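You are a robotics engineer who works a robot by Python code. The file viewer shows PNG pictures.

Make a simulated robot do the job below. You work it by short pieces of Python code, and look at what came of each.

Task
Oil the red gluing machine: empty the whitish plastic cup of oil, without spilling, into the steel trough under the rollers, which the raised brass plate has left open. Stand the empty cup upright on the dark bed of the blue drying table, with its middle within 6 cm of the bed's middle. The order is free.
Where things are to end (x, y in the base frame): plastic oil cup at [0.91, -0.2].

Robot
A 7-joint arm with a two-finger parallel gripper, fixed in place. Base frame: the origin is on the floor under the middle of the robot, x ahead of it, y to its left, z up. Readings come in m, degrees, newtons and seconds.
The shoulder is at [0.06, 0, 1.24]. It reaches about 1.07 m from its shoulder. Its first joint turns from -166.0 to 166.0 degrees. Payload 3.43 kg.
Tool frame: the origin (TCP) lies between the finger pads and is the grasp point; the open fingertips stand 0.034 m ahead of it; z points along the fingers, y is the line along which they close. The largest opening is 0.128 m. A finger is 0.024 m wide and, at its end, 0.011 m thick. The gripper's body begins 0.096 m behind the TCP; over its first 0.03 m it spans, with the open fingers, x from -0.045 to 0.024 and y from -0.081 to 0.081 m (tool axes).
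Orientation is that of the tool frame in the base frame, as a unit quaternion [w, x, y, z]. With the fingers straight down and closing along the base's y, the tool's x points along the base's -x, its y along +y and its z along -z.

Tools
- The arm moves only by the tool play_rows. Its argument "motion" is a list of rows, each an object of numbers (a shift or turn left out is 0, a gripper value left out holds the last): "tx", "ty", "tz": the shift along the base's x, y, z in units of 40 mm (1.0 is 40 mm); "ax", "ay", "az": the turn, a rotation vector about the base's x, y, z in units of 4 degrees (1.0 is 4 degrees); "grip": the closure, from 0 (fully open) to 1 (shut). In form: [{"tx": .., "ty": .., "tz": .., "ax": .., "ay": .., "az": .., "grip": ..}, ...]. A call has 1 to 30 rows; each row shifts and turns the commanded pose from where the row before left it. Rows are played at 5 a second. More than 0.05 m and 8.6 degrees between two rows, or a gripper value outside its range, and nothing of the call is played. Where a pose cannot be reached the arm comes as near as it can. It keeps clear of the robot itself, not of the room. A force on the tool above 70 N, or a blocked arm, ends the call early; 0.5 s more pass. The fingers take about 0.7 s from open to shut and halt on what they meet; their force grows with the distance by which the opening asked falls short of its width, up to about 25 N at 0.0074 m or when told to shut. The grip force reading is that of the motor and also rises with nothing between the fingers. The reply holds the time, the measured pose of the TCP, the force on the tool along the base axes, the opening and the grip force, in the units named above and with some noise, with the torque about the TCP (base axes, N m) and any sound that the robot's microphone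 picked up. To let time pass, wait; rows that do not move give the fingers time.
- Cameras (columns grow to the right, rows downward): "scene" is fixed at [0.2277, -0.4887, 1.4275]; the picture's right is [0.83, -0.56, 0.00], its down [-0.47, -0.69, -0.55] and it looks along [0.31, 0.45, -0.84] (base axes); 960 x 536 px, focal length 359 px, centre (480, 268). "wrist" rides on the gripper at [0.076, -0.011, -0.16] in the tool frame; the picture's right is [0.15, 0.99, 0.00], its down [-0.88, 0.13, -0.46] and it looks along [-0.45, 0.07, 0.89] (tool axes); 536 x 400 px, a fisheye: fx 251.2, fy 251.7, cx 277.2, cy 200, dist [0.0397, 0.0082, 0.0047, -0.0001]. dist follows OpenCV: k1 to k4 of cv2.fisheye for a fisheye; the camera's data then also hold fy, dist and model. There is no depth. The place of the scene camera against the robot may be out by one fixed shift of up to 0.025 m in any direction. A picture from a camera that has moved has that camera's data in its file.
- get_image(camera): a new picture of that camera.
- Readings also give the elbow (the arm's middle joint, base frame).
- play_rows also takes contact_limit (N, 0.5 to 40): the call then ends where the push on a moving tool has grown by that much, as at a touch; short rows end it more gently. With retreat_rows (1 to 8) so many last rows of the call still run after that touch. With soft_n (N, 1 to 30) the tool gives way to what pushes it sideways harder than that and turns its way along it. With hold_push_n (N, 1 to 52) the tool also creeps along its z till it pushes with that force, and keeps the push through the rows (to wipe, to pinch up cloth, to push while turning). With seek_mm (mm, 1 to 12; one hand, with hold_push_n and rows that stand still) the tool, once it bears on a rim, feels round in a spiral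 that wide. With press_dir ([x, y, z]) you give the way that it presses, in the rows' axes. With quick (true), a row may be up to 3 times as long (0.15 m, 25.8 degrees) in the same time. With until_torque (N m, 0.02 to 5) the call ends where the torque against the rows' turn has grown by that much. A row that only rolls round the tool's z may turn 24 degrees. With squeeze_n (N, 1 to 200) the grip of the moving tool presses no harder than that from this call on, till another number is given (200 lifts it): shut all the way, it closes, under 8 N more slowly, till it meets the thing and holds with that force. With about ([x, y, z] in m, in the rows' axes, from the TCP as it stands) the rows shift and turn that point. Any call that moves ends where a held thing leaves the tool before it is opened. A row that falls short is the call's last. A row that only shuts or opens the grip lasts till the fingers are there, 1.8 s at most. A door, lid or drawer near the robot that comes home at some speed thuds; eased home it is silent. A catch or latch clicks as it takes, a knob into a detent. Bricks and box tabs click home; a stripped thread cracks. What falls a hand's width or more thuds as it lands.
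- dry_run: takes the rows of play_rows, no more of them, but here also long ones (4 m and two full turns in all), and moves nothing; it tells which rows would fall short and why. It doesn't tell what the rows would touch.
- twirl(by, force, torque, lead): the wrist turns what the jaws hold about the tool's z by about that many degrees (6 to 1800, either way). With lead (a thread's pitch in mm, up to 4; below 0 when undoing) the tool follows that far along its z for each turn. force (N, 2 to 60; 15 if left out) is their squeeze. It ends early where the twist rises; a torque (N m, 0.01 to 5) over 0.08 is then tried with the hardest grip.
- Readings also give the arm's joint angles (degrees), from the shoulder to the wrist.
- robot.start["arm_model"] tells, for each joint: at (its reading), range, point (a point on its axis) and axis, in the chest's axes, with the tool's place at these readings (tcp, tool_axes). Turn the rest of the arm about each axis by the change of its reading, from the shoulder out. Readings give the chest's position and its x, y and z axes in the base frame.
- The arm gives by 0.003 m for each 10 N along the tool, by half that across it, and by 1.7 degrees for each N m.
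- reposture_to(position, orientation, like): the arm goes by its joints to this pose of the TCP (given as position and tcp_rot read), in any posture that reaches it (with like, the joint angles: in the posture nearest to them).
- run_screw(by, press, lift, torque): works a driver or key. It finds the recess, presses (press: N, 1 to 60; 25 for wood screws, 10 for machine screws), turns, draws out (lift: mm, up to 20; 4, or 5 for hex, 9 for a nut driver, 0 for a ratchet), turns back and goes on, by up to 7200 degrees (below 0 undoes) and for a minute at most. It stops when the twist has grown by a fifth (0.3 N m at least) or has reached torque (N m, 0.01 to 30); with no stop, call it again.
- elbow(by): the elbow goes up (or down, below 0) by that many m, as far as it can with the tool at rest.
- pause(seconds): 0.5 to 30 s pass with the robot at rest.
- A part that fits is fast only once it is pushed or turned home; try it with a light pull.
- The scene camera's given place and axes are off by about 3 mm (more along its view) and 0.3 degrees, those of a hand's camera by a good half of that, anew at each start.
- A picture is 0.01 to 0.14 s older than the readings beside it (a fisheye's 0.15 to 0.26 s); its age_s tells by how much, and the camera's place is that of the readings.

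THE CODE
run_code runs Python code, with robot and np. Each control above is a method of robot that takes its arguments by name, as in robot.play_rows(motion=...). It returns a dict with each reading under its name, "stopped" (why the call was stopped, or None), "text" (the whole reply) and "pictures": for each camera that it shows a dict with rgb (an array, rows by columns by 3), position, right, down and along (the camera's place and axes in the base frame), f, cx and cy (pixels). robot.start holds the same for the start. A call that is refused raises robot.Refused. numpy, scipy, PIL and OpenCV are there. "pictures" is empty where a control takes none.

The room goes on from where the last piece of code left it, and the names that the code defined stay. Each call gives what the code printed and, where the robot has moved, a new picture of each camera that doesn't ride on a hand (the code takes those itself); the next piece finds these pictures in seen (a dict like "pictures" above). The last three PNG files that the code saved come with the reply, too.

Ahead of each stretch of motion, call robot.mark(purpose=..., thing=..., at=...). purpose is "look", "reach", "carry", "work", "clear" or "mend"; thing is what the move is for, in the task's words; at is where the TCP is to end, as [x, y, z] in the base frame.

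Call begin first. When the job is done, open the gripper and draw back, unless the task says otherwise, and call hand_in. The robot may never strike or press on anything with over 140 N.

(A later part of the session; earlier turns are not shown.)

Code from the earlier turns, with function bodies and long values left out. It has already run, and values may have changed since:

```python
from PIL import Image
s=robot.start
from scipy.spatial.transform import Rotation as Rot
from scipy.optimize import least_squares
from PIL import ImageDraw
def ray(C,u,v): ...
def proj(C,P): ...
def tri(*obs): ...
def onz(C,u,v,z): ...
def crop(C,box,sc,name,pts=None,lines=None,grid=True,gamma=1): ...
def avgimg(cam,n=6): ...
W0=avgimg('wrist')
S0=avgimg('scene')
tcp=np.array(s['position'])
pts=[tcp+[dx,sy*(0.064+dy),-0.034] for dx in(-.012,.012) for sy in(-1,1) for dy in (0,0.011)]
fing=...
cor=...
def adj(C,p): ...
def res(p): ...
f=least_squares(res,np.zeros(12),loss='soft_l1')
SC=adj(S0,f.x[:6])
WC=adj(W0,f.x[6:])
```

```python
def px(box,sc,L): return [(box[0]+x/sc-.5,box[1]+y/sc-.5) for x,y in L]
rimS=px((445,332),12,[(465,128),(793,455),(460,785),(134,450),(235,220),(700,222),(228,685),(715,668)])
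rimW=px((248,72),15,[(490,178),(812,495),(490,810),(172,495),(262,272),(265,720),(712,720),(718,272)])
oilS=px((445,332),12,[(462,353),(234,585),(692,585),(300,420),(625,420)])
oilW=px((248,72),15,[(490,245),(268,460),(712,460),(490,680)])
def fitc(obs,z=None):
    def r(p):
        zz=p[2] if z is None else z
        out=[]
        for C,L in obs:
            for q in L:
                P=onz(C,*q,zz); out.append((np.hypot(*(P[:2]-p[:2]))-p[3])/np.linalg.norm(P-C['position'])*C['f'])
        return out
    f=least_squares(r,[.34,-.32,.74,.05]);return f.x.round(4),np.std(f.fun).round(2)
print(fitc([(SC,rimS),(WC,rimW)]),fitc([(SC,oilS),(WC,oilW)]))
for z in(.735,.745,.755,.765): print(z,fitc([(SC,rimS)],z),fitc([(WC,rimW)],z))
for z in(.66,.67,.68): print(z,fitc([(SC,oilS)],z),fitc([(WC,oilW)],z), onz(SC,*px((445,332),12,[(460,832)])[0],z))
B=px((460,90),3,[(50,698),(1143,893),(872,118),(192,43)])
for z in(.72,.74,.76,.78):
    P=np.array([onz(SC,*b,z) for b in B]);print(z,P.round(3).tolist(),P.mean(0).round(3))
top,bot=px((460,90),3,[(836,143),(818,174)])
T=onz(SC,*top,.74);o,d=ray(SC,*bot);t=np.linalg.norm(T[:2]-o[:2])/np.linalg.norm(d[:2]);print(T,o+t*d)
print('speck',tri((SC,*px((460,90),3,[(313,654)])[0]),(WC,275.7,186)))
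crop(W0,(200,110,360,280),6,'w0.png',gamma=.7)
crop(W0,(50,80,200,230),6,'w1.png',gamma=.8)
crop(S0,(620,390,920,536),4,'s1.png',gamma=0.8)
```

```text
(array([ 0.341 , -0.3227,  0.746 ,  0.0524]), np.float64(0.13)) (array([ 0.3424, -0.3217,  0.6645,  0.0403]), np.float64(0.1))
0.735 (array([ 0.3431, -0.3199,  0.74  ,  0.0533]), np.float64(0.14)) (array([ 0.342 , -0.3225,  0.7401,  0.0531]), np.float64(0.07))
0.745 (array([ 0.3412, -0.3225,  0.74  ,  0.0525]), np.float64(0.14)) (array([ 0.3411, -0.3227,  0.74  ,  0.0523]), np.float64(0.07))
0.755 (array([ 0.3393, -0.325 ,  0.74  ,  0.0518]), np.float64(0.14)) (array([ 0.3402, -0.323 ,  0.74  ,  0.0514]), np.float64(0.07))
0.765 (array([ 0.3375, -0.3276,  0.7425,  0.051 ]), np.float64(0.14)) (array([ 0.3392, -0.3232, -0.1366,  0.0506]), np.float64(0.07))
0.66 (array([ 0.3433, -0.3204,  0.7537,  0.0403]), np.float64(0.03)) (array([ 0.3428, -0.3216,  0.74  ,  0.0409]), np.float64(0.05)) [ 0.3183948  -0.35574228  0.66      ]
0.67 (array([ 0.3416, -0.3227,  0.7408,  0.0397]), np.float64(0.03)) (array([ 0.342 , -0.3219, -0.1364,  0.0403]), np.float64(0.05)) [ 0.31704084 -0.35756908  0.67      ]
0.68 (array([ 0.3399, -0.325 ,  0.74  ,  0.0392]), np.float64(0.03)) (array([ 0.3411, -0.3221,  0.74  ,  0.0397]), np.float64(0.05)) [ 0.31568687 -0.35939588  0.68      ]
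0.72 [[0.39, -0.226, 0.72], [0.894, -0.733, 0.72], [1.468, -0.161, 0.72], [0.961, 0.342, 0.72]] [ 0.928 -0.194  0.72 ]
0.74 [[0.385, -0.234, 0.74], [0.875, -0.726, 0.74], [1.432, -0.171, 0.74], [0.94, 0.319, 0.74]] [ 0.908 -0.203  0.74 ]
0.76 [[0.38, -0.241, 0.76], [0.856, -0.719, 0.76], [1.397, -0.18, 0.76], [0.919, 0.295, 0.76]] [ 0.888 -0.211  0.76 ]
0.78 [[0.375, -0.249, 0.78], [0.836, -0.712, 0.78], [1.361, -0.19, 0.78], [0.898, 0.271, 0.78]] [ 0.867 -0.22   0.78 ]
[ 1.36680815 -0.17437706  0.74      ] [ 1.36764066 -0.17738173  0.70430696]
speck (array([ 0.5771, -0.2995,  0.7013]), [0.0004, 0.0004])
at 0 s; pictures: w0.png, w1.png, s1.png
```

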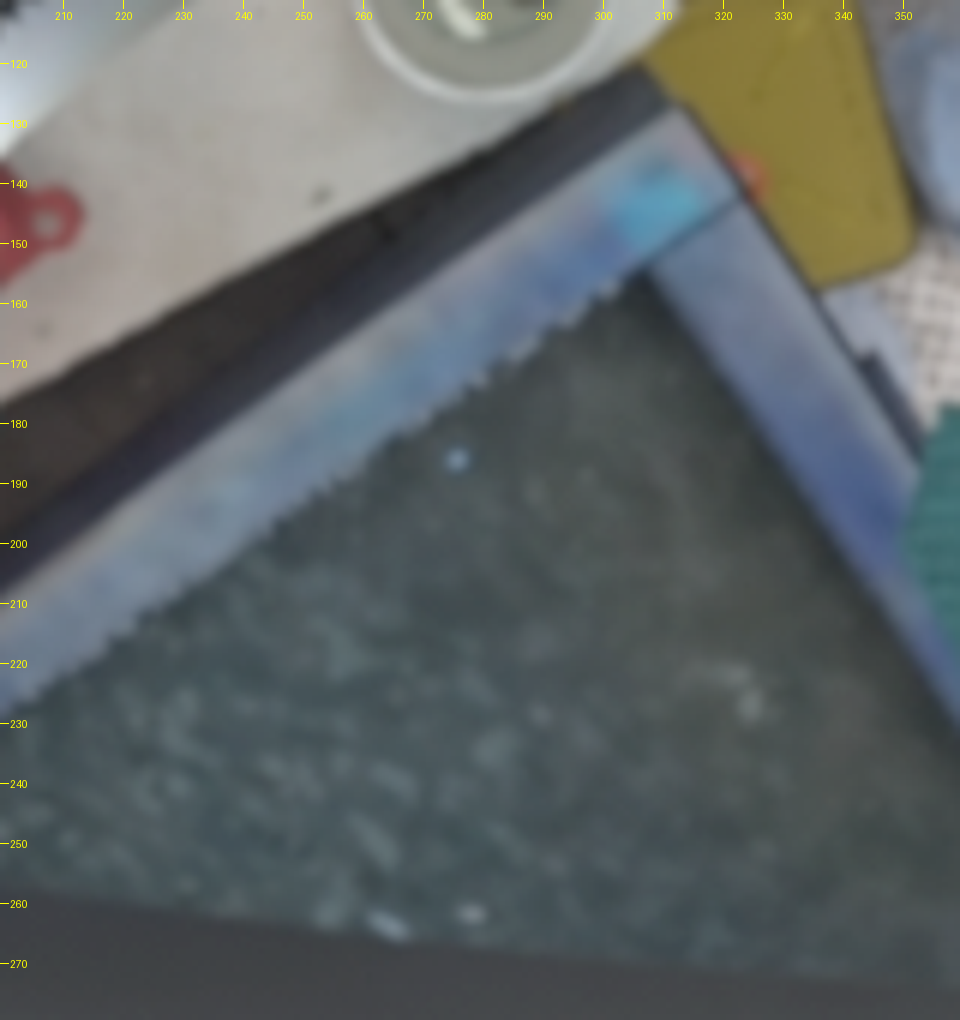

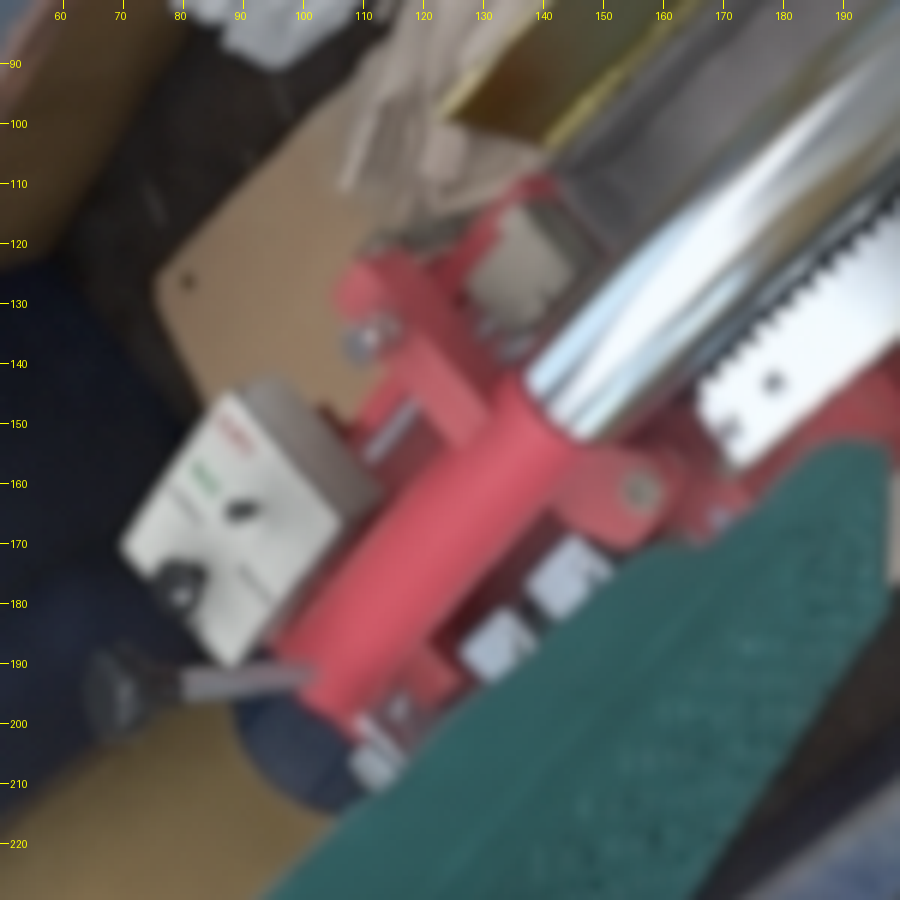

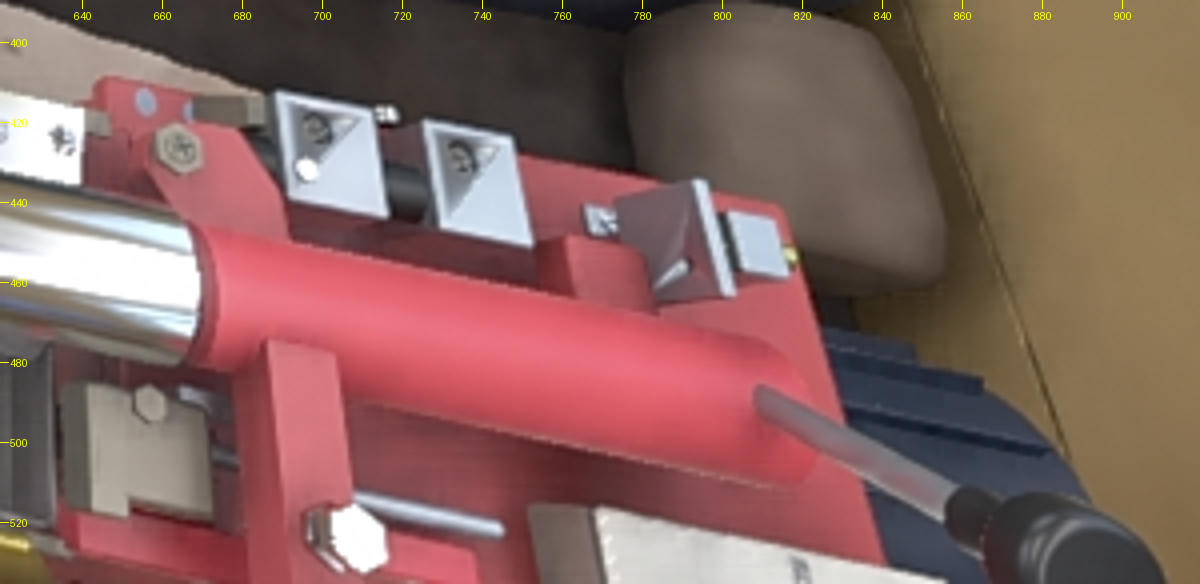

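```python
O=np.array([0.2429,-0.4978,0]);U=np.array([.705,-.709,0]);U/=np.linalg.norm(U);V=np.array([-U[1],U[0],0]);Z=np.array([0,0,1.])
def m(P): P=np.array(P)-O; return np.array([P@U,P@V,P[2]]).round(4)
def wv(a,b,c): return O+a*U+b*V+c*Z
for k,(a,b) in cor.items(): print(k,m(tri((SC,*a),(WC,*b))[0]))
more={'knob':((886,531),(69,195)),'leverbase':((810,489),(101,192)),'bolt':((708,523.5),(110,136)),'boxc':((768,516),(106,166.5)),'block':((641,485.5),(144.5,125)),'blk2':((642,517),(135,114))}
for k,(a,b) in more.items(): t=tri((SC,*a),(WC,*b));print(k,m(t[0]),t[1])
sil=[(SC,px((440,330),5,[(400,420),(700,480),(1000,535),(380,592),(700,660),(1100,750)])),(WC,px((110,10),6,[(560,390),(370,575),(170,790),(640,480),(430,670),(228,855)]))]
def r(p):
    out=[]
    for C,L in sil:
        for q in L:
            o,d=ray(C,*q);n=np.cross(U,d);n/=np.linalg.norm(n);out.append(abs(n@(wv(0,p[0],p[1])-o))-p[2])
    return out
f2=least_squares(r,[.08,.91,.025]);print('roller',f2.x,f2.fun.round(4))
print('camS',m(SC['position']),'camW',m(WC['position']))
for name,q in {'rim near L':(300,803),'rim near R':(960,950),'far R':(963,735),'floor far R':(915,750),'floor near R':(915,930),'far L':(325,605),'sideplate':(270,728),'sp2':(245,725),'sp3':(297,730)}.items():
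    print(name,[m(onz(SC,*px((440,330),5,[q])[0],z)).tolist() for z in(.80,.83,.86,.88)])
print(robot.start['arm_model'])
```

```text
scr1 [0.0185 0.1171 0.8769]
scr2 [0.1526 0.113  0.8793]
scr3 [0.177  0.1143 0.8798]
hex [0.2019 0.1102 0.9137]
scr0 [-0.0098  0.1186  0.878 ]
spot [0.0753 0.2395 0.6639]
spot2 [0.231  0.2065 0.6647]
tcorner [-0.1158  0.2658  0.6602]
cup [-0.0543  0.1925  0.7391]
brush [-0.1405 -0.0278  0.6781]
brass [-5.000e-04 -3.100e-02  9.159e-01]
notch [-0.0101 -0.0171  0.8832]
estop [-0.4106  0.1483  0.205 ]
bluecorner [-0.0862  0.2866  0.739 ]
trough_nl [0.    0.    0.861]
trough_nr [ 0.174  -0.0009  0.8619]
knob [0.3541 0.0322 1.0112] [0.0007, 0.0007]
leverbase [0.3542 0.0683 0.9349] [0.0015, 0.0015]
bolt [0.2253 0.01   0.9458] [0.0005, 0.0005]
boxc [0.3194 0.0341 0.9039] [0.0005, 0.0005]
block [0.1738 0.0378 0.9004] [0.0006, 0.0006]
blk2 [0.1756 0.0054 0.8963] [0.0015, 0.0015]
roller [0.06881561 0.91439944 0.01907661] [ 0.0015  0.0017  0.0031  0.0018  0.0018  0.0028 -0.0001 -0.0022 -0.0042
 -0.0016 -0.0007 -0.0039]
camS [-0.0215 -0.0178  1.4229] camW [-0.0848  0.1406  1.3741]
rim near L [[0.005, 0.0024, 0.8], [0.0037, 0.0014, 0.83], [0.0024, 0.0004, 0.86], [0.0016, -0.0002, 0.88]]
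rim near R [[0.1951, 0.0029, 0.8], [0.1847, 0.0019, 0.83], [0.1743, 0.0009, 0.86], [0.1673, 0.0003, 0.88]]
far R [[0.1979, 0.0574, 0.8], [0.1874, 0.0538, 0.83], [0.1768, 0.0502, 0.86], [0.1698, 0.0478, 0.88]]
floor far R [[0.1837, 0.0507, 0.8], [0.1738, 0.0474, 0.83], [0.1639, 0.0441, 0.86], [0.1573, 0.0419, 0.88]]
floor near R [[0.1826, 0.0053, 0.8], [0.1728, 0.0042, 0.83], [0.163, 0.0031, 0.86], [0.1564, 0.0023, 0.88]]
far L [[0.0042, 0.0556, 0.8], [0.0029, 0.0521, 0.83], [0.0017, 0.0485, 0.86], [0.0009, 0.0462, 0.88]]
sideplate [[-0.007, 0.0196, 0.8], [-0.0077, 0.0178, 0.83], [-0.0084, 0.016, 0.86], [-0.0089, 0.0148, 0.88]]
sp2 [[-0.0145, 0.019, 0.8], [-0.0149, 0.0172, 0.83], [-0.0152, 0.0154, 0.86], [-0.0154, 0.0142, 0.88]]
sp3 [[0.0011, 0.0206, 0.8], [-0.0, 0.0188, 0.83], [-0.0011, 0.0169, 0.86], [-0.0018, 0.0157, 0.88]]
{'at': [-7.48, 101.95, 64.98, 117.03, -112.79, -105.92, -115.45], 'range': [[-164.0, 164.0], [-84.0, 124.0], [-147.0, 147.0], [2.0, 147.0], [-164.0, 164.0], [-115.0, 115.0], [-172.0, 172.0]], 'point': [[0.0001, 0.0, 0.1002], [0.0001, 0.0, 0.0002], [0.1265, 0.0166, 0.0271], [0.4229, 0.0185, 0.1069], [0.4076, -0.1008, 0.1559], [0.2993, -0.3283, 0.2278], [0.2993, -0.3283, 0.1578]], 'axis': [[-0.0001, 0.0, -1.0], [0.1302, -0.9915, 0.0], [0.97, 0.1274, 0.207], [0.241, -0.395, -0.8865], [-0.4131, -0.8683, 0.2746], [-0.903, 0.4296, -0.0001], [-0.0001, -0.0003, -1.0]], 'slides': [False, False, False, False, False, False, False], 'tcp': [0.2993, -0.3284, -0.0232], 'tool_axes': [[-1.0, -0.0001, 0.0001], [-0.0001, 1.0, -0.0003], [-0.0001, -0.0003, -1.0]]}
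at 0 s; pictures: none, as the robot has not moved
```

```python
AM=robot.start['arm_model'];CH=np.array(s['chest position'])
def fk(q,allp=False):
    R=np.eye(3);t=np.zeros(3);pts=[]
    for i in range(7):
        a=np.array(AM['axis'][i]);a/=np.linalg.norm(a);p=np.array(AM['point'][i])
        pts.append(R@p+t+CH)
        Ri=Rot.from_rotvec(a*np.radians(q[i]-AM['at'][i])).as_matrix()
        t=t+R@(p-Ri@p);R=R@Ri
    P=R@np.array(AM['tcp'])+t+CH;RR=R@np.array(AM['tool_axes']).T
    return (P,RR,np.array(pts)) if allp else (P,RR)
def q2R(q): return Rot.from_quat([q[1],q[2],q[3],q[0]]).as_matrix()
def toolR(az,pitch,top):
    h=np.array([np.cos(np.radians(az)),np.sin(np.radians(az)),0]);c,s_=np.cos(np.radians(pitch)),np.sin(np.radians(pitch))
    z=h*c-Z*s_;x=(h*s_+Z*c)*(1 if top else -1);return np.c_[x,np.cross(z,x),z]
def row(P0,R0,P1,R1,g=None):
    d=(np.array(P1)-P0)/.04;a=np.degrees(Rot.from_matrix(R1@R0.T).as_rotvec())/4
    r=dict(tx=float(d[0]),ty=float(d[1]),tz=float(d[2]),ax=float(a[0]),ay=float(a[1]),az=float(a[2]))
    if g is not None:r['grip']=float(g)
    return r
def rows(poses): return [row(*poses[i][:2],*poses[i+1]) for i in range(len(poses)-1)]
P0=np.array(s['position']);R0=q2R(s['tcp_rot'])
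cup=np.array([.341,-.3227,.703])
for top in(False,True):
  for phi in(30,45):
    L=[(P0,R0)]
    if top: L+=[(P0+[0,0,-.1],toolR(100,90,True)),(P0+[-.03,0.03,-.2],toolR(20,80,True))]
    L+=[(cup-U*.06+Z*.06,toolR(-45,phi,top)),(cup,toolR(-45,phi,top)),(cup+Z*.3-U*.03,toolR(-45,phi,top)),(wv(-.02,.024,1.0),toolR(-45,phi+45,top))]
    L+=[(wv(0.01,.024,.99),toolR(-45,phi+t,top)) for t in(70,90,100,110,120)]
    L+=[(wv(0.0,.1,1.05),toolR(-45,phi+20,top)),(np.array([.85,-.2,.85]),toolR(-13,phi,top)),(np.array([.91,-.2,.745]),toolR(-13,phi,top))]
    r=robot.dry_run(motion=rows(L));print(top,phi,len(L)-1,r)
```

```text
False 30 12 {'stopped': None, 'text': 'would fall short: row 1, 2, 3, 4 (row 1: joint 4 at its end (1 is at the shoulder); short by 0.274 m and 44.0 degrees; another posture of the arm reaches the last pose)', 'would fall short': 'row 1, 2, 3, 4 (row 1: joint 4 at its end (1 is at the shoulder); short by 0.274 m and 44.0 degrees; another posture of the arm reaches the last pose)', 'pictures': {}}
False 45 12 {'stopped': None, 'text': 'would fall short: row 1, 2, 3, 4, 9 (row 1: joint 4 at its end (1 is at the shoulder); short by 0.23 m and 31.0 degrees; another posture of the arm reaches the last pose)', 'would fall short': 'row 1, 2, 3, 4, 9 (row 1: joint 4 at its end (1 is at the shoulder); short by 0.23 m and 31.0 degrees; another posture of the arm reaches the last pose)', 'pictures': {}}
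True 30 14 {'stopped': None, 'text': 'would fall short: row 3, 4, 5, 6, 7, 8 (row 3: joint 4 at its end (1 is at the shoulder); short by 0.169 m and 53.0 degrees; another posture of the arm reaches the last pose)', 'would fall short': 'row 3, 4, 5, 6, 7, 8 (row 3: joint 4 at its end (1 is at the shoulder); short by 0.169 m and 53.0 degrees; another posture of the arm reaches the last pose)', 'pictures': {}}
True 45 14 {'stopped': None, 'text': 'would fall short: row 3, 5, 6, 11 (row 3: joint 4 at its end (1 is at the shoulder); short by 0.132 m and 38.0 degrees; another posture of the arm reaches the last pose)', 'would fall short': 'row 3, 5, 6, 11 (row 3: joint 4 at its end (1 is at the shoulder); short by 0.132 m and 38.0 degrees; another posture of the arm reaches the last pose)', 'pictures': {}}
at 0 s; pictures: scene
```

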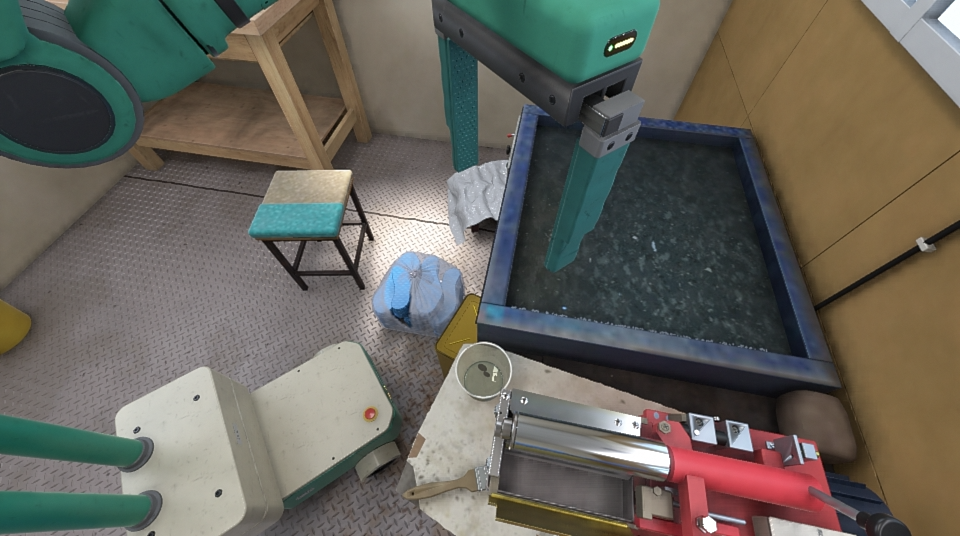

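```python
LIM=np.array(AM['range']);q0=np.array(AM['at'])
def ik(P,R,qi,wq=1e-3):
    def r(q):
        p,RR=fk(q);return np.r_[(p-P)*10,Rot.from_matrix(RR@R.T).as_rotvec()*3,np.radians(q-qi)*wq]
    f=least_squares(r,np.clip(qi,LIM[:,0]+.1,LIM[:,1]-.1),bounds=(LIM[:,0],LIM[:,1]),max_nfev=60)
    return f.x,np.linalg.norm(f.fun[:6])
def jac(q):
    R=np.eye(3);t=np.zeros(3);ax=[];pt=[]
    for i in range(7):
        a=np.array(AM['axis'][i]);a/=np.linalg.norm(a);p=np.array(AM['point'][i])
        pt.append(R@p+t);ax.append(R@a)
        Ri=Rot.from_rotvec(a*np.radians(q[i]-AM['at'][i])).as_matrix()
        t=t+R@(p-Ri@p);R=R@Ri
    P=R@np.array(AM['tcp'])+t
    return P+CH,R@np.array(AM['tool_axes']).T,np.array([np.r_[np.cross(ax[i],P-pt[i]),ax[i]] for i in range(7)]).T
def track(L,q,n=12):
    out=[];q=np.array(q,float);mid=LIM.mean(1);half=(LIM[:,1]-LIM[:,0])/2
    for i in range(len(L)-1):
        rv=Rot.from_matrix(L[i+1][1]@L[i][1].T).as_rotvec()
        for t in np.linspace(0,1,n+1)[1:]:
            P=L[i][0]*(1-t)+L[i+1][0]*t;R=Rot.from_rotvec(rv*t).as_matrix()@L[i][1]
            for k in range(4):
                p,RR,J=jac(q);e=np.r_[P-p,Rot.from_matrix(R@RR.T).as_rotvec()]
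                Jp=J.T@np.linalg.inv(J@J.T+1e-5*np.eye(6));g=-((q-mid)/half)**7*0.03
                q+=np.degrees(Jp@e+(np.eye(7)-Jp@J)@np.clip(g,-.05,.05))
        p,RR,pts=fk(q,True);print(i+1,q.round(0),'margin',np.min(half-abs(q-mid)).round(0),'elbow',pts[3].round(2),'wrist',pts[5].round(2),'d',np.linalg.norm(pts[5]-CH).round(2))
    return q
for j4 in(147,140,130,120): 
    q=q0.copy();q[3]=j4;print(j4,np.linalg.norm(fk(q,True)[2][5]-CH))
for top in(False,True):
  for phi in(35,):
    L=[(P0,R0)]
    if top: L+=[(P0+[0,0,-.12],toolR(100,90,True)),(P0+[-.03,0.03,-.26],toolR(20,85,True))]
    else: L+=[(P0+[-.03,0.03,-.26],toolR(-30,85,False))]
    L+=[(cup-U*.06+Z*.06,toolR(-45,phi,top)),(cup,toolR(-45,phi,top)),(cup+Z*.3+V*.02,toolR(-45,phi,top)),(wv(-.02,.024,1.0),toolR(-45,phi+45,top))]
    L+=[(wv(0.01,.024,.99),toolR(-45,phi+t,top)) for t in(70,90,100,110,120)]
    L+=[(wv(0.0,.1,1.05),toolR(-45,phi+20,top)),(np.array([.85,-.2,.85]),toolR(-13,phi,top)),(np.array([.91,-.2,.745]),toolR(-13,phi,top))]
    print(top,phi);track(L,q0);print(robot.dry_run(motion=rows(L))['text'])
```

```text
147 0.3142640998411763
140 0.3597016193713524
130 0.4224645132660824
120 0.48218123082895303
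False 35
1 [-13.  88.  95. 136. -81. -88. -94.] margin 11.0 elbow [0.49 0.06 1.22] wrist [ 0.31 -0.29  1.21] d 0.38
2 [ -17.   67.  151.  138.   27.  -89. -107.] margin -4.0 elbow [0.44 0.1  1.04] wrist [ 0.15 -0.13  0.91] d 0.37
3 [ -22.   60.  145.  125.   26.  -75. -101.] margin 2.0 elbow [0.4  0.11 1.  ] wrist [ 0.2  -0.18  0.85] d 0.45
4 [-24.  75. 109. 158. -12. -94. -84.] margin -11.0 elbow [0.46 0.13 1.11] wrist [ 0.21 -0.16  1.15] d 0.24
5 [  15.   82.   84.  123.  -77. -100.  -90.] margin 15.0 elbow [ 0.47 -0.15  1.19] wrist [ 0.22 -0.44  1.25] d 0.46
6 [  19.   86.   87.  100. -101.  -98.  -74.] margin 17.0 elbow [ 0.46 -0.18  1.21] wrist [ 0.31 -0.53  1.23] d 0.59
7 [  24.   87.   93.   83. -119. -103.  -65.] margin 12.0 elbow [ 0.44 -0.21  1.22] wrist [ 0.37 -0.59  1.2 ] d 0.67
8 [  27.   88.   98.   74. -128. -107.  -60.] margin 8.0 elbow [ 0.43 -0.23  1.22] wrist [ 0.39 -0.61  1.17] d 0.7
9 [  31.   87.  102.   66. -136. -113.  -56.] margin 2.0 elbow [ 0.41 -0.25  1.21] wrist [ 0.41 -0.63  1.13] d 0.73
10 [  34.   85.  105.   57. -143. -120.  -53.] margin -5.0 elbow [ 0.39 -0.28  1.19] wrist [ 0.43 -0.65  1.1 ] d 0.76
11 [   4.  112.   99.  140.  -62.  -75. -107.] margin 7.0 elbow [ 0.46 -0.06  1.4 ] wrist [ 0.21 -0.33  1.26] d 0.36
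12 [-24.  82. 115.  86. -19. -45. -93.] margin 32.0 elbow [0.47 0.14 1.16] wrist [ 0.65 -0.15  0.99] d 0.66
13 [-16.  70. 111.  59. -14. -31. -87.] margin 36.0 elbow [0.46 0.07 1.07] wrist [ 0.71 -0.15  0.89] d 0.75
would fall short: row 2, 4, 5 (row 2: joint 4 at its end (1 is at the shoulder); short by 0.119 m and 32.0 degrees; another posture of the arm reaches the last pose)
True 35
1 [  -9.   94.   76.  124. -101.  -99.  -37.] margin 16.0 elbow [0.49 0.03 1.28] wrist [ 0.36 -0.33  1.35] d 0.46
2 [-10.  90.  95. 134. -83. -90.  35.] margin 13.0 elbow [0.49 0.03 1.24] wrist [ 0.31 -0.3   1.21] d 0.4
3 [  6.  78. 158. 138.  18. -99.  48.] margin -11.0 elbow [ 0.47 -0.06  1.11] wrist [ 0.15 -0.13  0.91] d 0.37
4 [ -7.  69. 149. 125.  22. -82.  63.] margin -2.0 elbow [0.45 0.03 1.05] wrist [ 0.2  -0.18  0.85] d 0.45
5 [-18.  89. 114. 158. -13. -91.  80.] margin -11.0 elbow [0.48 0.1  1.22] wrist [ 0.21 -0.16  1.15] d 0.24
6 [ 14.  91.  89. 123. -81. -90.  88.] margin 24.0 elbow [ 0.47 -0.15  1.25] wrist [ 0.21 -0.44  1.25] d 0.46
7 [  18.   89.   90.  100. -104.  -94.  106.] margin 21.0 elbow [ 0.46 -0.18  1.23] wrist [ 0.31 -0.53  1.23] d 0.59
8 [  24.   88.   94.   83. -120. -102.  116.] margin 13.0 elbow [ 0.44 -0.21  1.22] wrist [ 0.37 -0.59  1.2 ] d 0.67
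9 [  27.   88.   98.   74. -128. -107.  120.] margin 8.0 elbow [ 0.43 -0.23  1.22] wrist [ 0.39 -0.61  1.17] d 0.7
10 [  30.   87.  101.   66. -136. -113.  124.] margin 2.0 elbow [ 0.41 -0.25  1.21] wrist [ 0.41 -0.63  1.13] d 0.73
11 [  34.   85.  104.   57. -142. -120.  126.] margin -5.0 elbow [ 0.39 -0.27  1.19] wrist [ 0.43 -0.65  1.1 ] d 0.76
12 [  3. 110.  98. 140. -62. -76.  74.] margin 7.0 elbow [ 0.47 -0.06  1.39] wrist [ 0.21 -0.33  1.26] d 0.36
13 [-24.  82. 115.  86. -19. -45.  87.] margin 32.0 elbow [0.47 0.14 1.16] wrist [ 0.65 -0.15  0.99] d 0.66
14 [-16.  70. 111.  59. -14. -31.  93.] margin 36.0 elbow [0.46 0.07 1.08] wrist [ 0.71 -0.15  0.89] d 0.75
would fall short: row 3, 5, 6 (row 3: joint 3 at its end (1 is at the shoulder); short by 0.011 m and 4.0 degrees; another posture of the arm reaches the last pose)
at 0 s; pictures: scene
```

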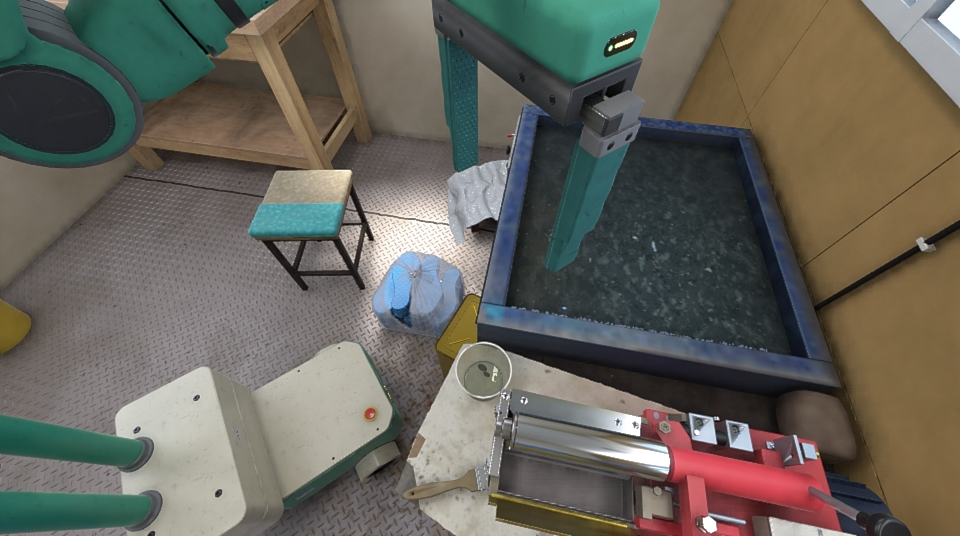

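```python
from scipy.interpolate import PchipInterpolator
AZ=np.degrees(np.arctan2(U[1],U[0]));print(AZ,m(cup))
def RV(th,beta=0):
    ax=Rot.from_rotvec(Z*np.radians(beta)).apply(V);return Rot.from_rotvec(ax*np.radians(th)).as_matrix()
def pose(k):
    u,v,z,daz,ph,th,be=k
    return wv(u,v,z),RV(th,be)@toolR(AZ+daz,ph,True)
def path(keys,ts):
    f=PchipInterpolator(ts,np.array(keys,float));return [pose(f(t)) for t in range(ts[0],ts[-1]+1)]
def chk(R_):
    a=max(np.linalg.norm([r['tx'],r['ty'],r['tz']]) for r in R_)*.04;b=max(np.linalg.norm([r['ax'],r['ay'],r['az']]) for r in R_)*4
    print(len(R_),'rows; max step',round(a,4),round(b,2))
k0=[*m(P0),180-AZ,90,0,0]
print(np.abs(pose(k0)[1]-R0).max())
PH=37
keys=[k0,[-.078,.196,.95,28,87,0,0],[-.088,.193,.795,0,62,0,0],[-.055,.193,.703,0,PH,0,0]]
A=path(keys,[0,27,39,49]);chk(rows(A))
B=path([keys[-1],[-.055,.222,.80,-8,PH,8,0],[.0,.225,.96,-12,PH,22,5],[.015,.14,1.03,-8,PH,32,8],[0,.02,1.01,0,PH,50,10]],[0,6,12,17,23]);chk(rows(B))
Cc=[pose([u,.02,z,0,PH,th,10]) for u,z,th in[(0,.995,70),(.01,.995,90),(.02,1.0,100),(.028,1.005,110),(.032,1.01,116),(0,1.02,50)]]
D=[pose([.1,.2,1.03,10,PH,10,10]),(np.array([.85,-.21,.83]),toolR(-14,PH,True)),(np.array([.908,-.203,.745]),toolR(-14,PH,True))]
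L=A[0:39:5]+A[39::2]+B[3::3]+[B[-1]]+Cc+D
track(L,q0,4);print(len(L)-1,robot.dry_run(motion=rows(L))['text'])
```

```text
-45.16208098070414 [-0.055  0.193  0.703]
1.2246467991473532e-16
49 rows; max step 0.0139 10.63
23 rows; max step 0.0324 3.78
1 [  -7.   96.   66.  121. -109. -107.  -67.] margin 8.0 elbow [0.49 0.02 1.3 ] wrist [ 0.35 -0.32  1.43] d 0.47
2 [  -8.   93.   70.  125. -104. -105.  -24.] margin 10.0 elbow [0.49 0.02 1.27] wrist [ 0.35 -0.32  1.38] d 0.45
3 [  -9.   90.   76.  129.  -99. -102.   14.] margin 13.0 elbow [0.5  0.03 1.25] wrist [ 0.34 -0.32  1.33] d 0.43
4 [-10.  89.  83. 132. -93. -98.  44.] margin 15.0 elbow [0.49 0.04 1.23] wrist [ 0.33 -0.31  1.28] d 0.41
5 [-11.  87.  91. 134. -85. -92.  67.] margin 13.0 elbow [0.49 0.04 1.22] wrist [ 0.32 -0.3   1.22] d 0.4
6 [-11.  85. 101. 136. -73. -87.  81.] margin 11.0 elbow [0.49 0.04 1.2 ] wrist [ 0.3  -0.29  1.16] d 0.39
7 [-12.  82. 115. 140. -48. -82.  86.] margin 7.0 elbow [0.49 0.06 1.16] wrist [ 0.26 -0.25  1.08] d 0.36
8 [-15.  76. 127. 141. -24. -80.  86.] margin 6.0 elbow [0.47 0.08 1.11] wrist [ 0.23 -0.22  1.02] d 0.36
9 [-17.  73. 131. 139. -14. -80.  86.] margin 8.0 elbow [0.46 0.09 1.08] wrist [ 0.22 -0.2   0.99] d 0.37
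10 [-19.  69. 135. 137.  -4. -79.  86.] margin 10.0 elbow [0.44 0.1  1.06] wrist [ 0.21 -0.2   0.95] d 0.38
11 [-21.  65. 138. 134.   5. -78.  86.] margin 9.0 elbow [0.43 0.11 1.03] wrist [ 0.21 -0.19  0.92] d 0.4
12 [-23.  62. 141. 130.  15. -76.  85.] margin 6.0 elbow [0.41 0.12 1.01] wrist [ 0.2  -0.18  0.89] d 0.42
13 [-25.  59. 144. 126.  24. -73.  84.] margin 3.0 elbow [0.39 0.13 0.99] wrist [ 0.2  -0.18  0.85] d 0.45
14 [-27.  66. 141. 132.  15. -68.  89.] margin 6.0 elbow [0.41 0.15 1.04] wrist [ 0.23 -0.16  0.91] d 0.41
15 [-28.  74. 134. 139.   1. -66.  93.] margin 8.0 elbow [0.44 0.16 1.09] wrist [ 0.26 -0.16  0.98] d 0.36
16 [-24.  86. 120. 143. -24. -62.  97.] margin 4.0 elbow [0.47 0.15 1.19] wrist [ 0.3  -0.18  1.08] d 0.34
17 [-22.  99. 107. 139. -52. -54. 103.] margin 8.0 elbow [0.47 0.13 1.3 ] wrist [ 0.35 -0.22  1.17] d 0.37
18 [-16. 104.  98. 135. -70. -58. 104.] margin 12.0 elbow [0.48 0.08 1.34] wrist [ 0.34 -0.27  1.24] d 0.39
19 [ -6. 103.  94. 130. -80. -66.  99.] margin 17.0 elbow [0.49 0.   1.34] wrist [ 0.31 -0.34  1.26] d 0.42
20 [  4. 101.  93. 123. -88. -72.  95.] margin 23.0 elbow [ 0.48 -0.07  1.32] wrist [ 0.29 -0.4   1.27] d 0.46
21 [ 11.  98.  93. 118. -93. -75.  93.] margin 26.0 elbow [ 0.47 -0.12  1.3 ] wrist [ 0.27 -0.45  1.26] d 0.5
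22 [  13.   91.   92.  104. -109.  -82.  105.] margin 33.0 elbow [ 0.47 -0.14  1.25] wrist [ 0.34 -0.5   1.23] d 0.57
23 [  17.   86.   91.   87. -124.  -94.  114.] margin 21.0 elbow [ 0.46 -0.17  1.21] wrist [ 0.41 -0.55  1.19] d 0.65
24 [  20.   83.   91.   77. -130. -101.  117.] margin 14.0 elbow [ 0.45 -0.19  1.19] wrist [ 0.44 -0.57  1.17] d 0.69
25 [  24.   81.   91.   67. -136. -108.  118.] margin 7.0 elbow [ 0.44 -0.21  1.17] wrist [ 0.47 -0.6   1.14] d 0.73
26 [  26.   80.   90.   61. -140. -113.  119.] margin 2.0 elbow [ 0.43 -0.22  1.16] wrist [ 0.48 -0.61  1.12] d 0.75
27 [ 11. 101.  94. 117. -95. -74.  93.] margin 23.0 elbow [ 0.47 -0.12  1.32] wrist [ 0.27 -0.45  1.27] d 0.5
28 [ -5. 105. 103. 131. -48. -75.  77.] margin 16.0 elbow [ 0.48 -0.    1.34] wrist [ 0.32 -0.33  1.21] d 0.42
29 [-21.  83. 118.  83. -21. -42.  86.] margin 29.0 elbow [0.47 0.12 1.17] wrist [ 0.66 -0.16  0.98] d 0.67
30 [-14.  74. 117.  59. -19. -29.  90.] margin 30.0 elbow [0.47 0.07 1.1 ] wrist [ 0.71 -0.15  0.9 ] d 0.75
30 every row is in reach
at 0 s; pictures: scene
```

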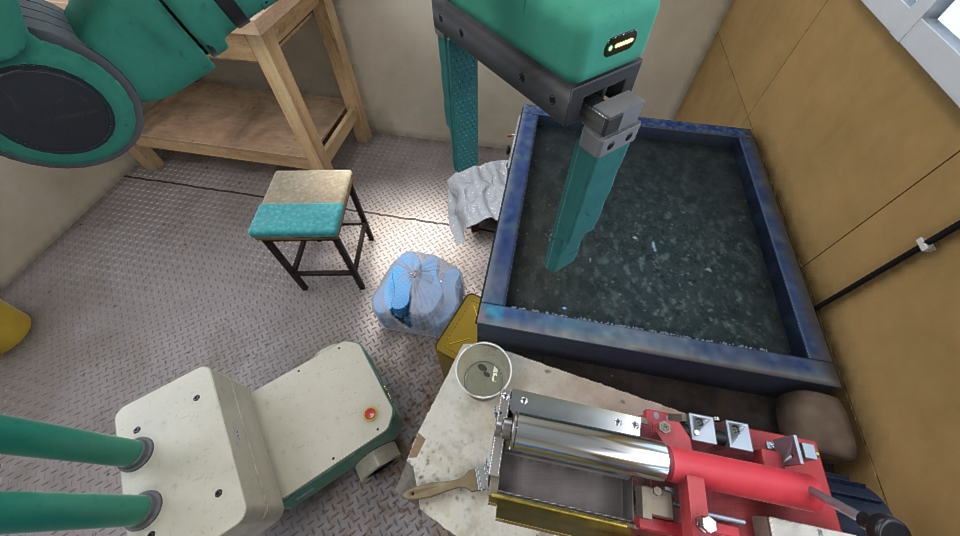

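```python
def prof(n,a=2,b=2):
    w=np.ones(n)
    for i in range(a): w[i]=(i+1)/(a+1)
    for i in range(b): w[-1-i]=min(w[-1-i],(i+1)/(b+1))
    return np.r_[0,np.cumsum(w)/w.sum()]
cur=(P0,R0)
def go(poses,**kw):
    global cur,last
    L=[cur]+list(poses);R_=rows(L);chk(R_)
    d=robot.dry_run(motion=R_)['text']
    if 'every row' not in d: print('NOT PLAYED',d);return
    last=robot.play_rows(motion=R_,**kw);print(last['text'])
    cur=L[-1][:2]
    print('err',(np.array(last['position'])-cur[0]).round(4),np.degrees(Rot.from_matrix(q2R(last['tcp_rot'])@cur[1].T).as_rotvec()).round(2),'stopped',last['stopped'])
    return last
k1=np.array([-.078,.196,.96,10,87,0,0]);k0=np.array(k0)
robot.mark(purpose='reach',thing='plastic oil cup',at=cup.tolist())
go([pose(k0+(k1-k0)*t) for t in prof(28)[1:]])
W1=avgimg('wrist');S1=avgimg('scene');st1=last
crop(W1,(0,0,536,400),3,'w1.png')
```

```text
28 rows; max step 0.01 8.28
t: 6.0
position: [0.3255, -0.3049, 0.9581]
tcp_rot: [0.008, 0.953, -0.301, 0.024]
contact_force: [-0.6, 0.4, -0.6]
ft_torque: [0.01, 0.0, 0.03]
finger_gap: 0.1281
grip_force: 0.1
joint angles: [-11.5, 85.1, 92.3, 134.5, -82.0, -91.9, 92.1]
elbow: [0.4934, 0.0431, 1.1996]
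joints allow a turn about the tool's z of: [80.0, -270.0]
chest position: [0.0597, 0.001, 1.2389]
chest axes: [[1.0, 0.0002, 0.0], [-0.0002, 1.0, 0.0], [0.0, 0.0, 1.0]]
err [-0.0014 -0.0006 -0.0019] [0.02 0.11 0.1 ] stopped None
at 6 s; pictures: scene, w1.png
```

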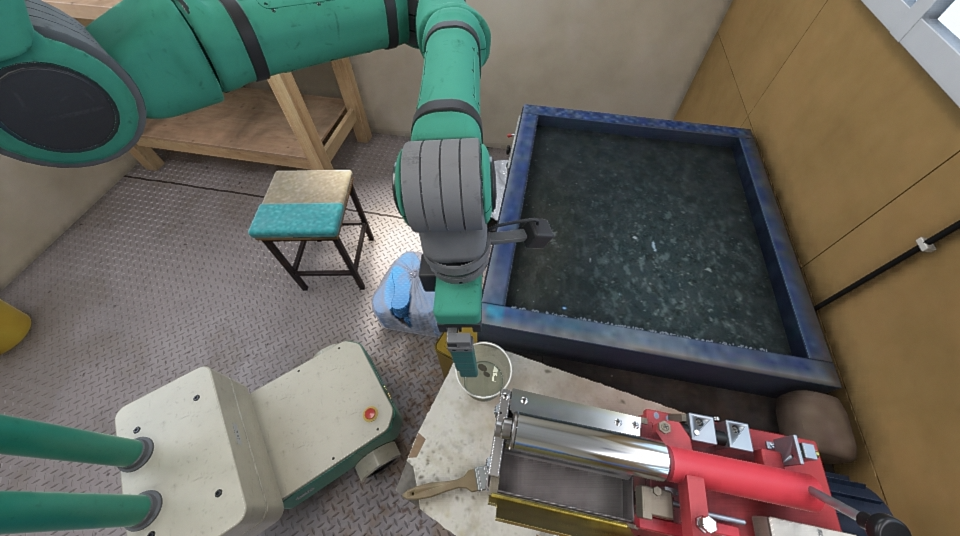

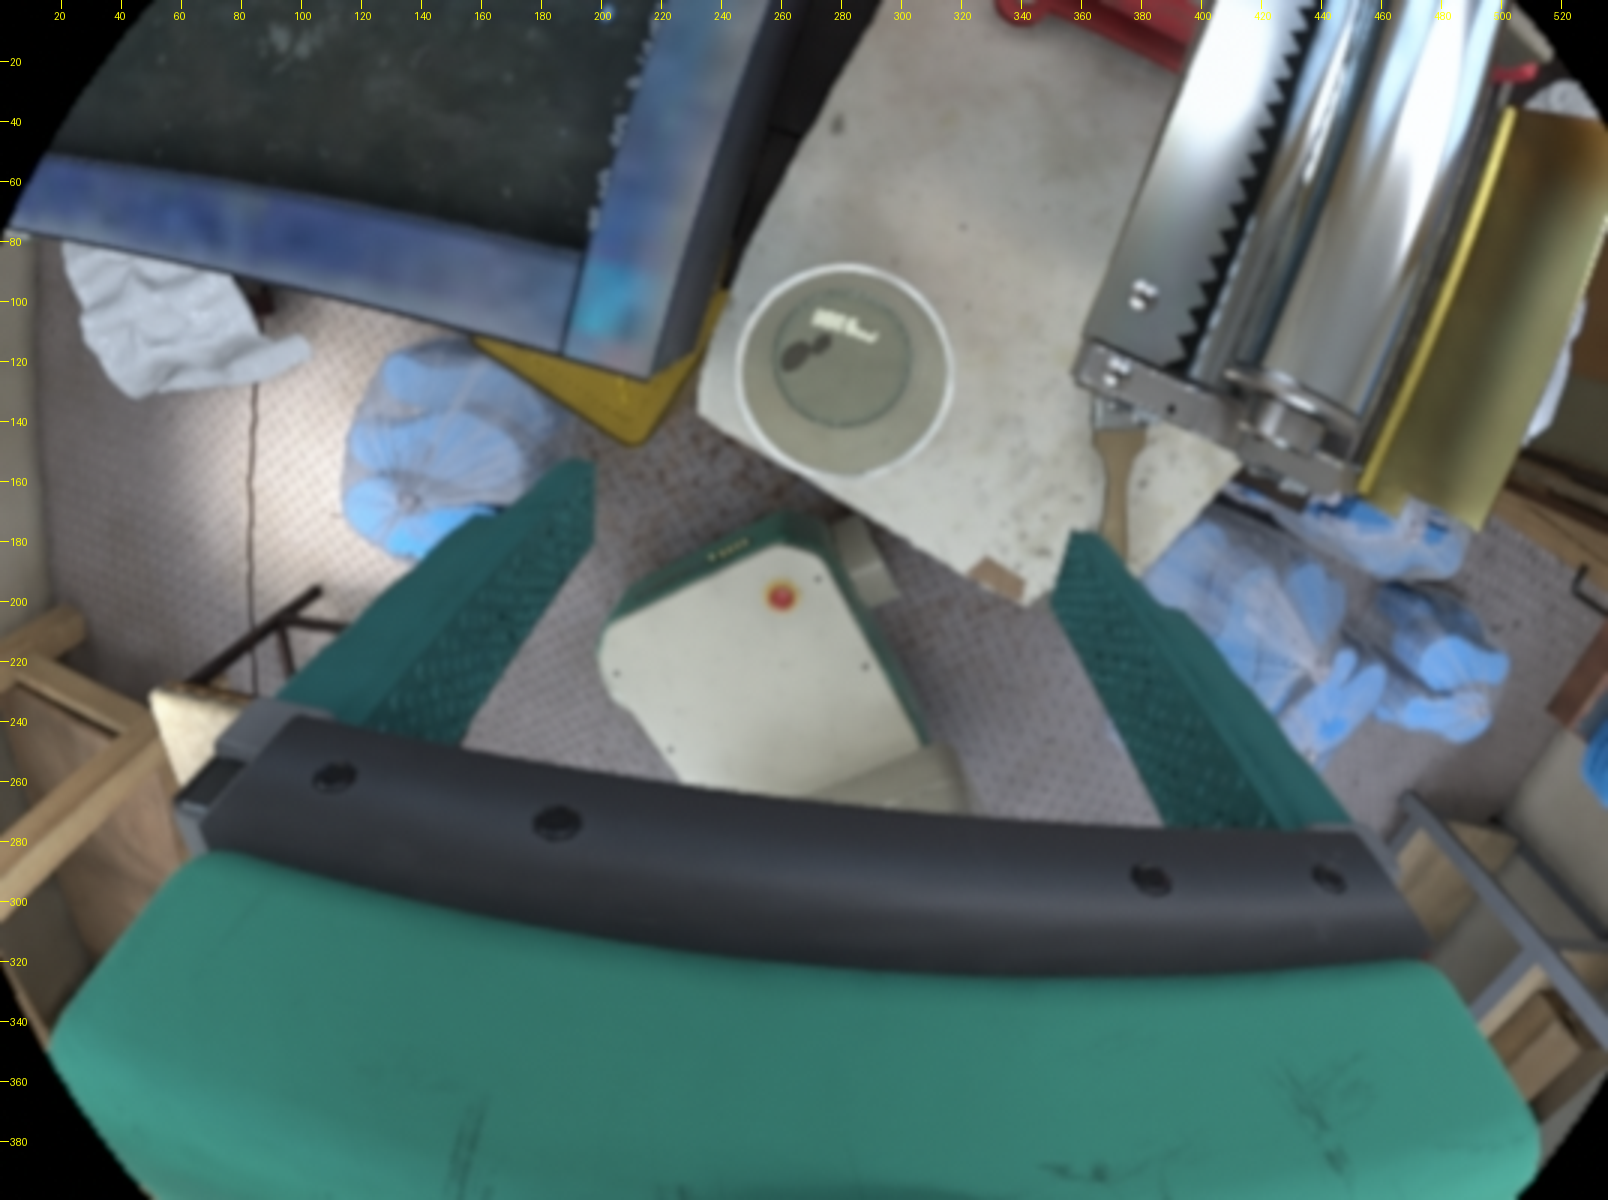

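```python
crop(W1,(180,0,330,170),7,'w0.png')
crop(W1,(340,0,536,190),6,'w1.png')
crop(S1,(400,200,570,410),5,'s1.png')
print(W1['position'],m(W1['position']))
```

```text
[ 0.3893 -0.3346  1.1216] [-0.0125  0.2189  1.1216]
at 6 s; pictures: w0.png, w1.png, s1.png
```

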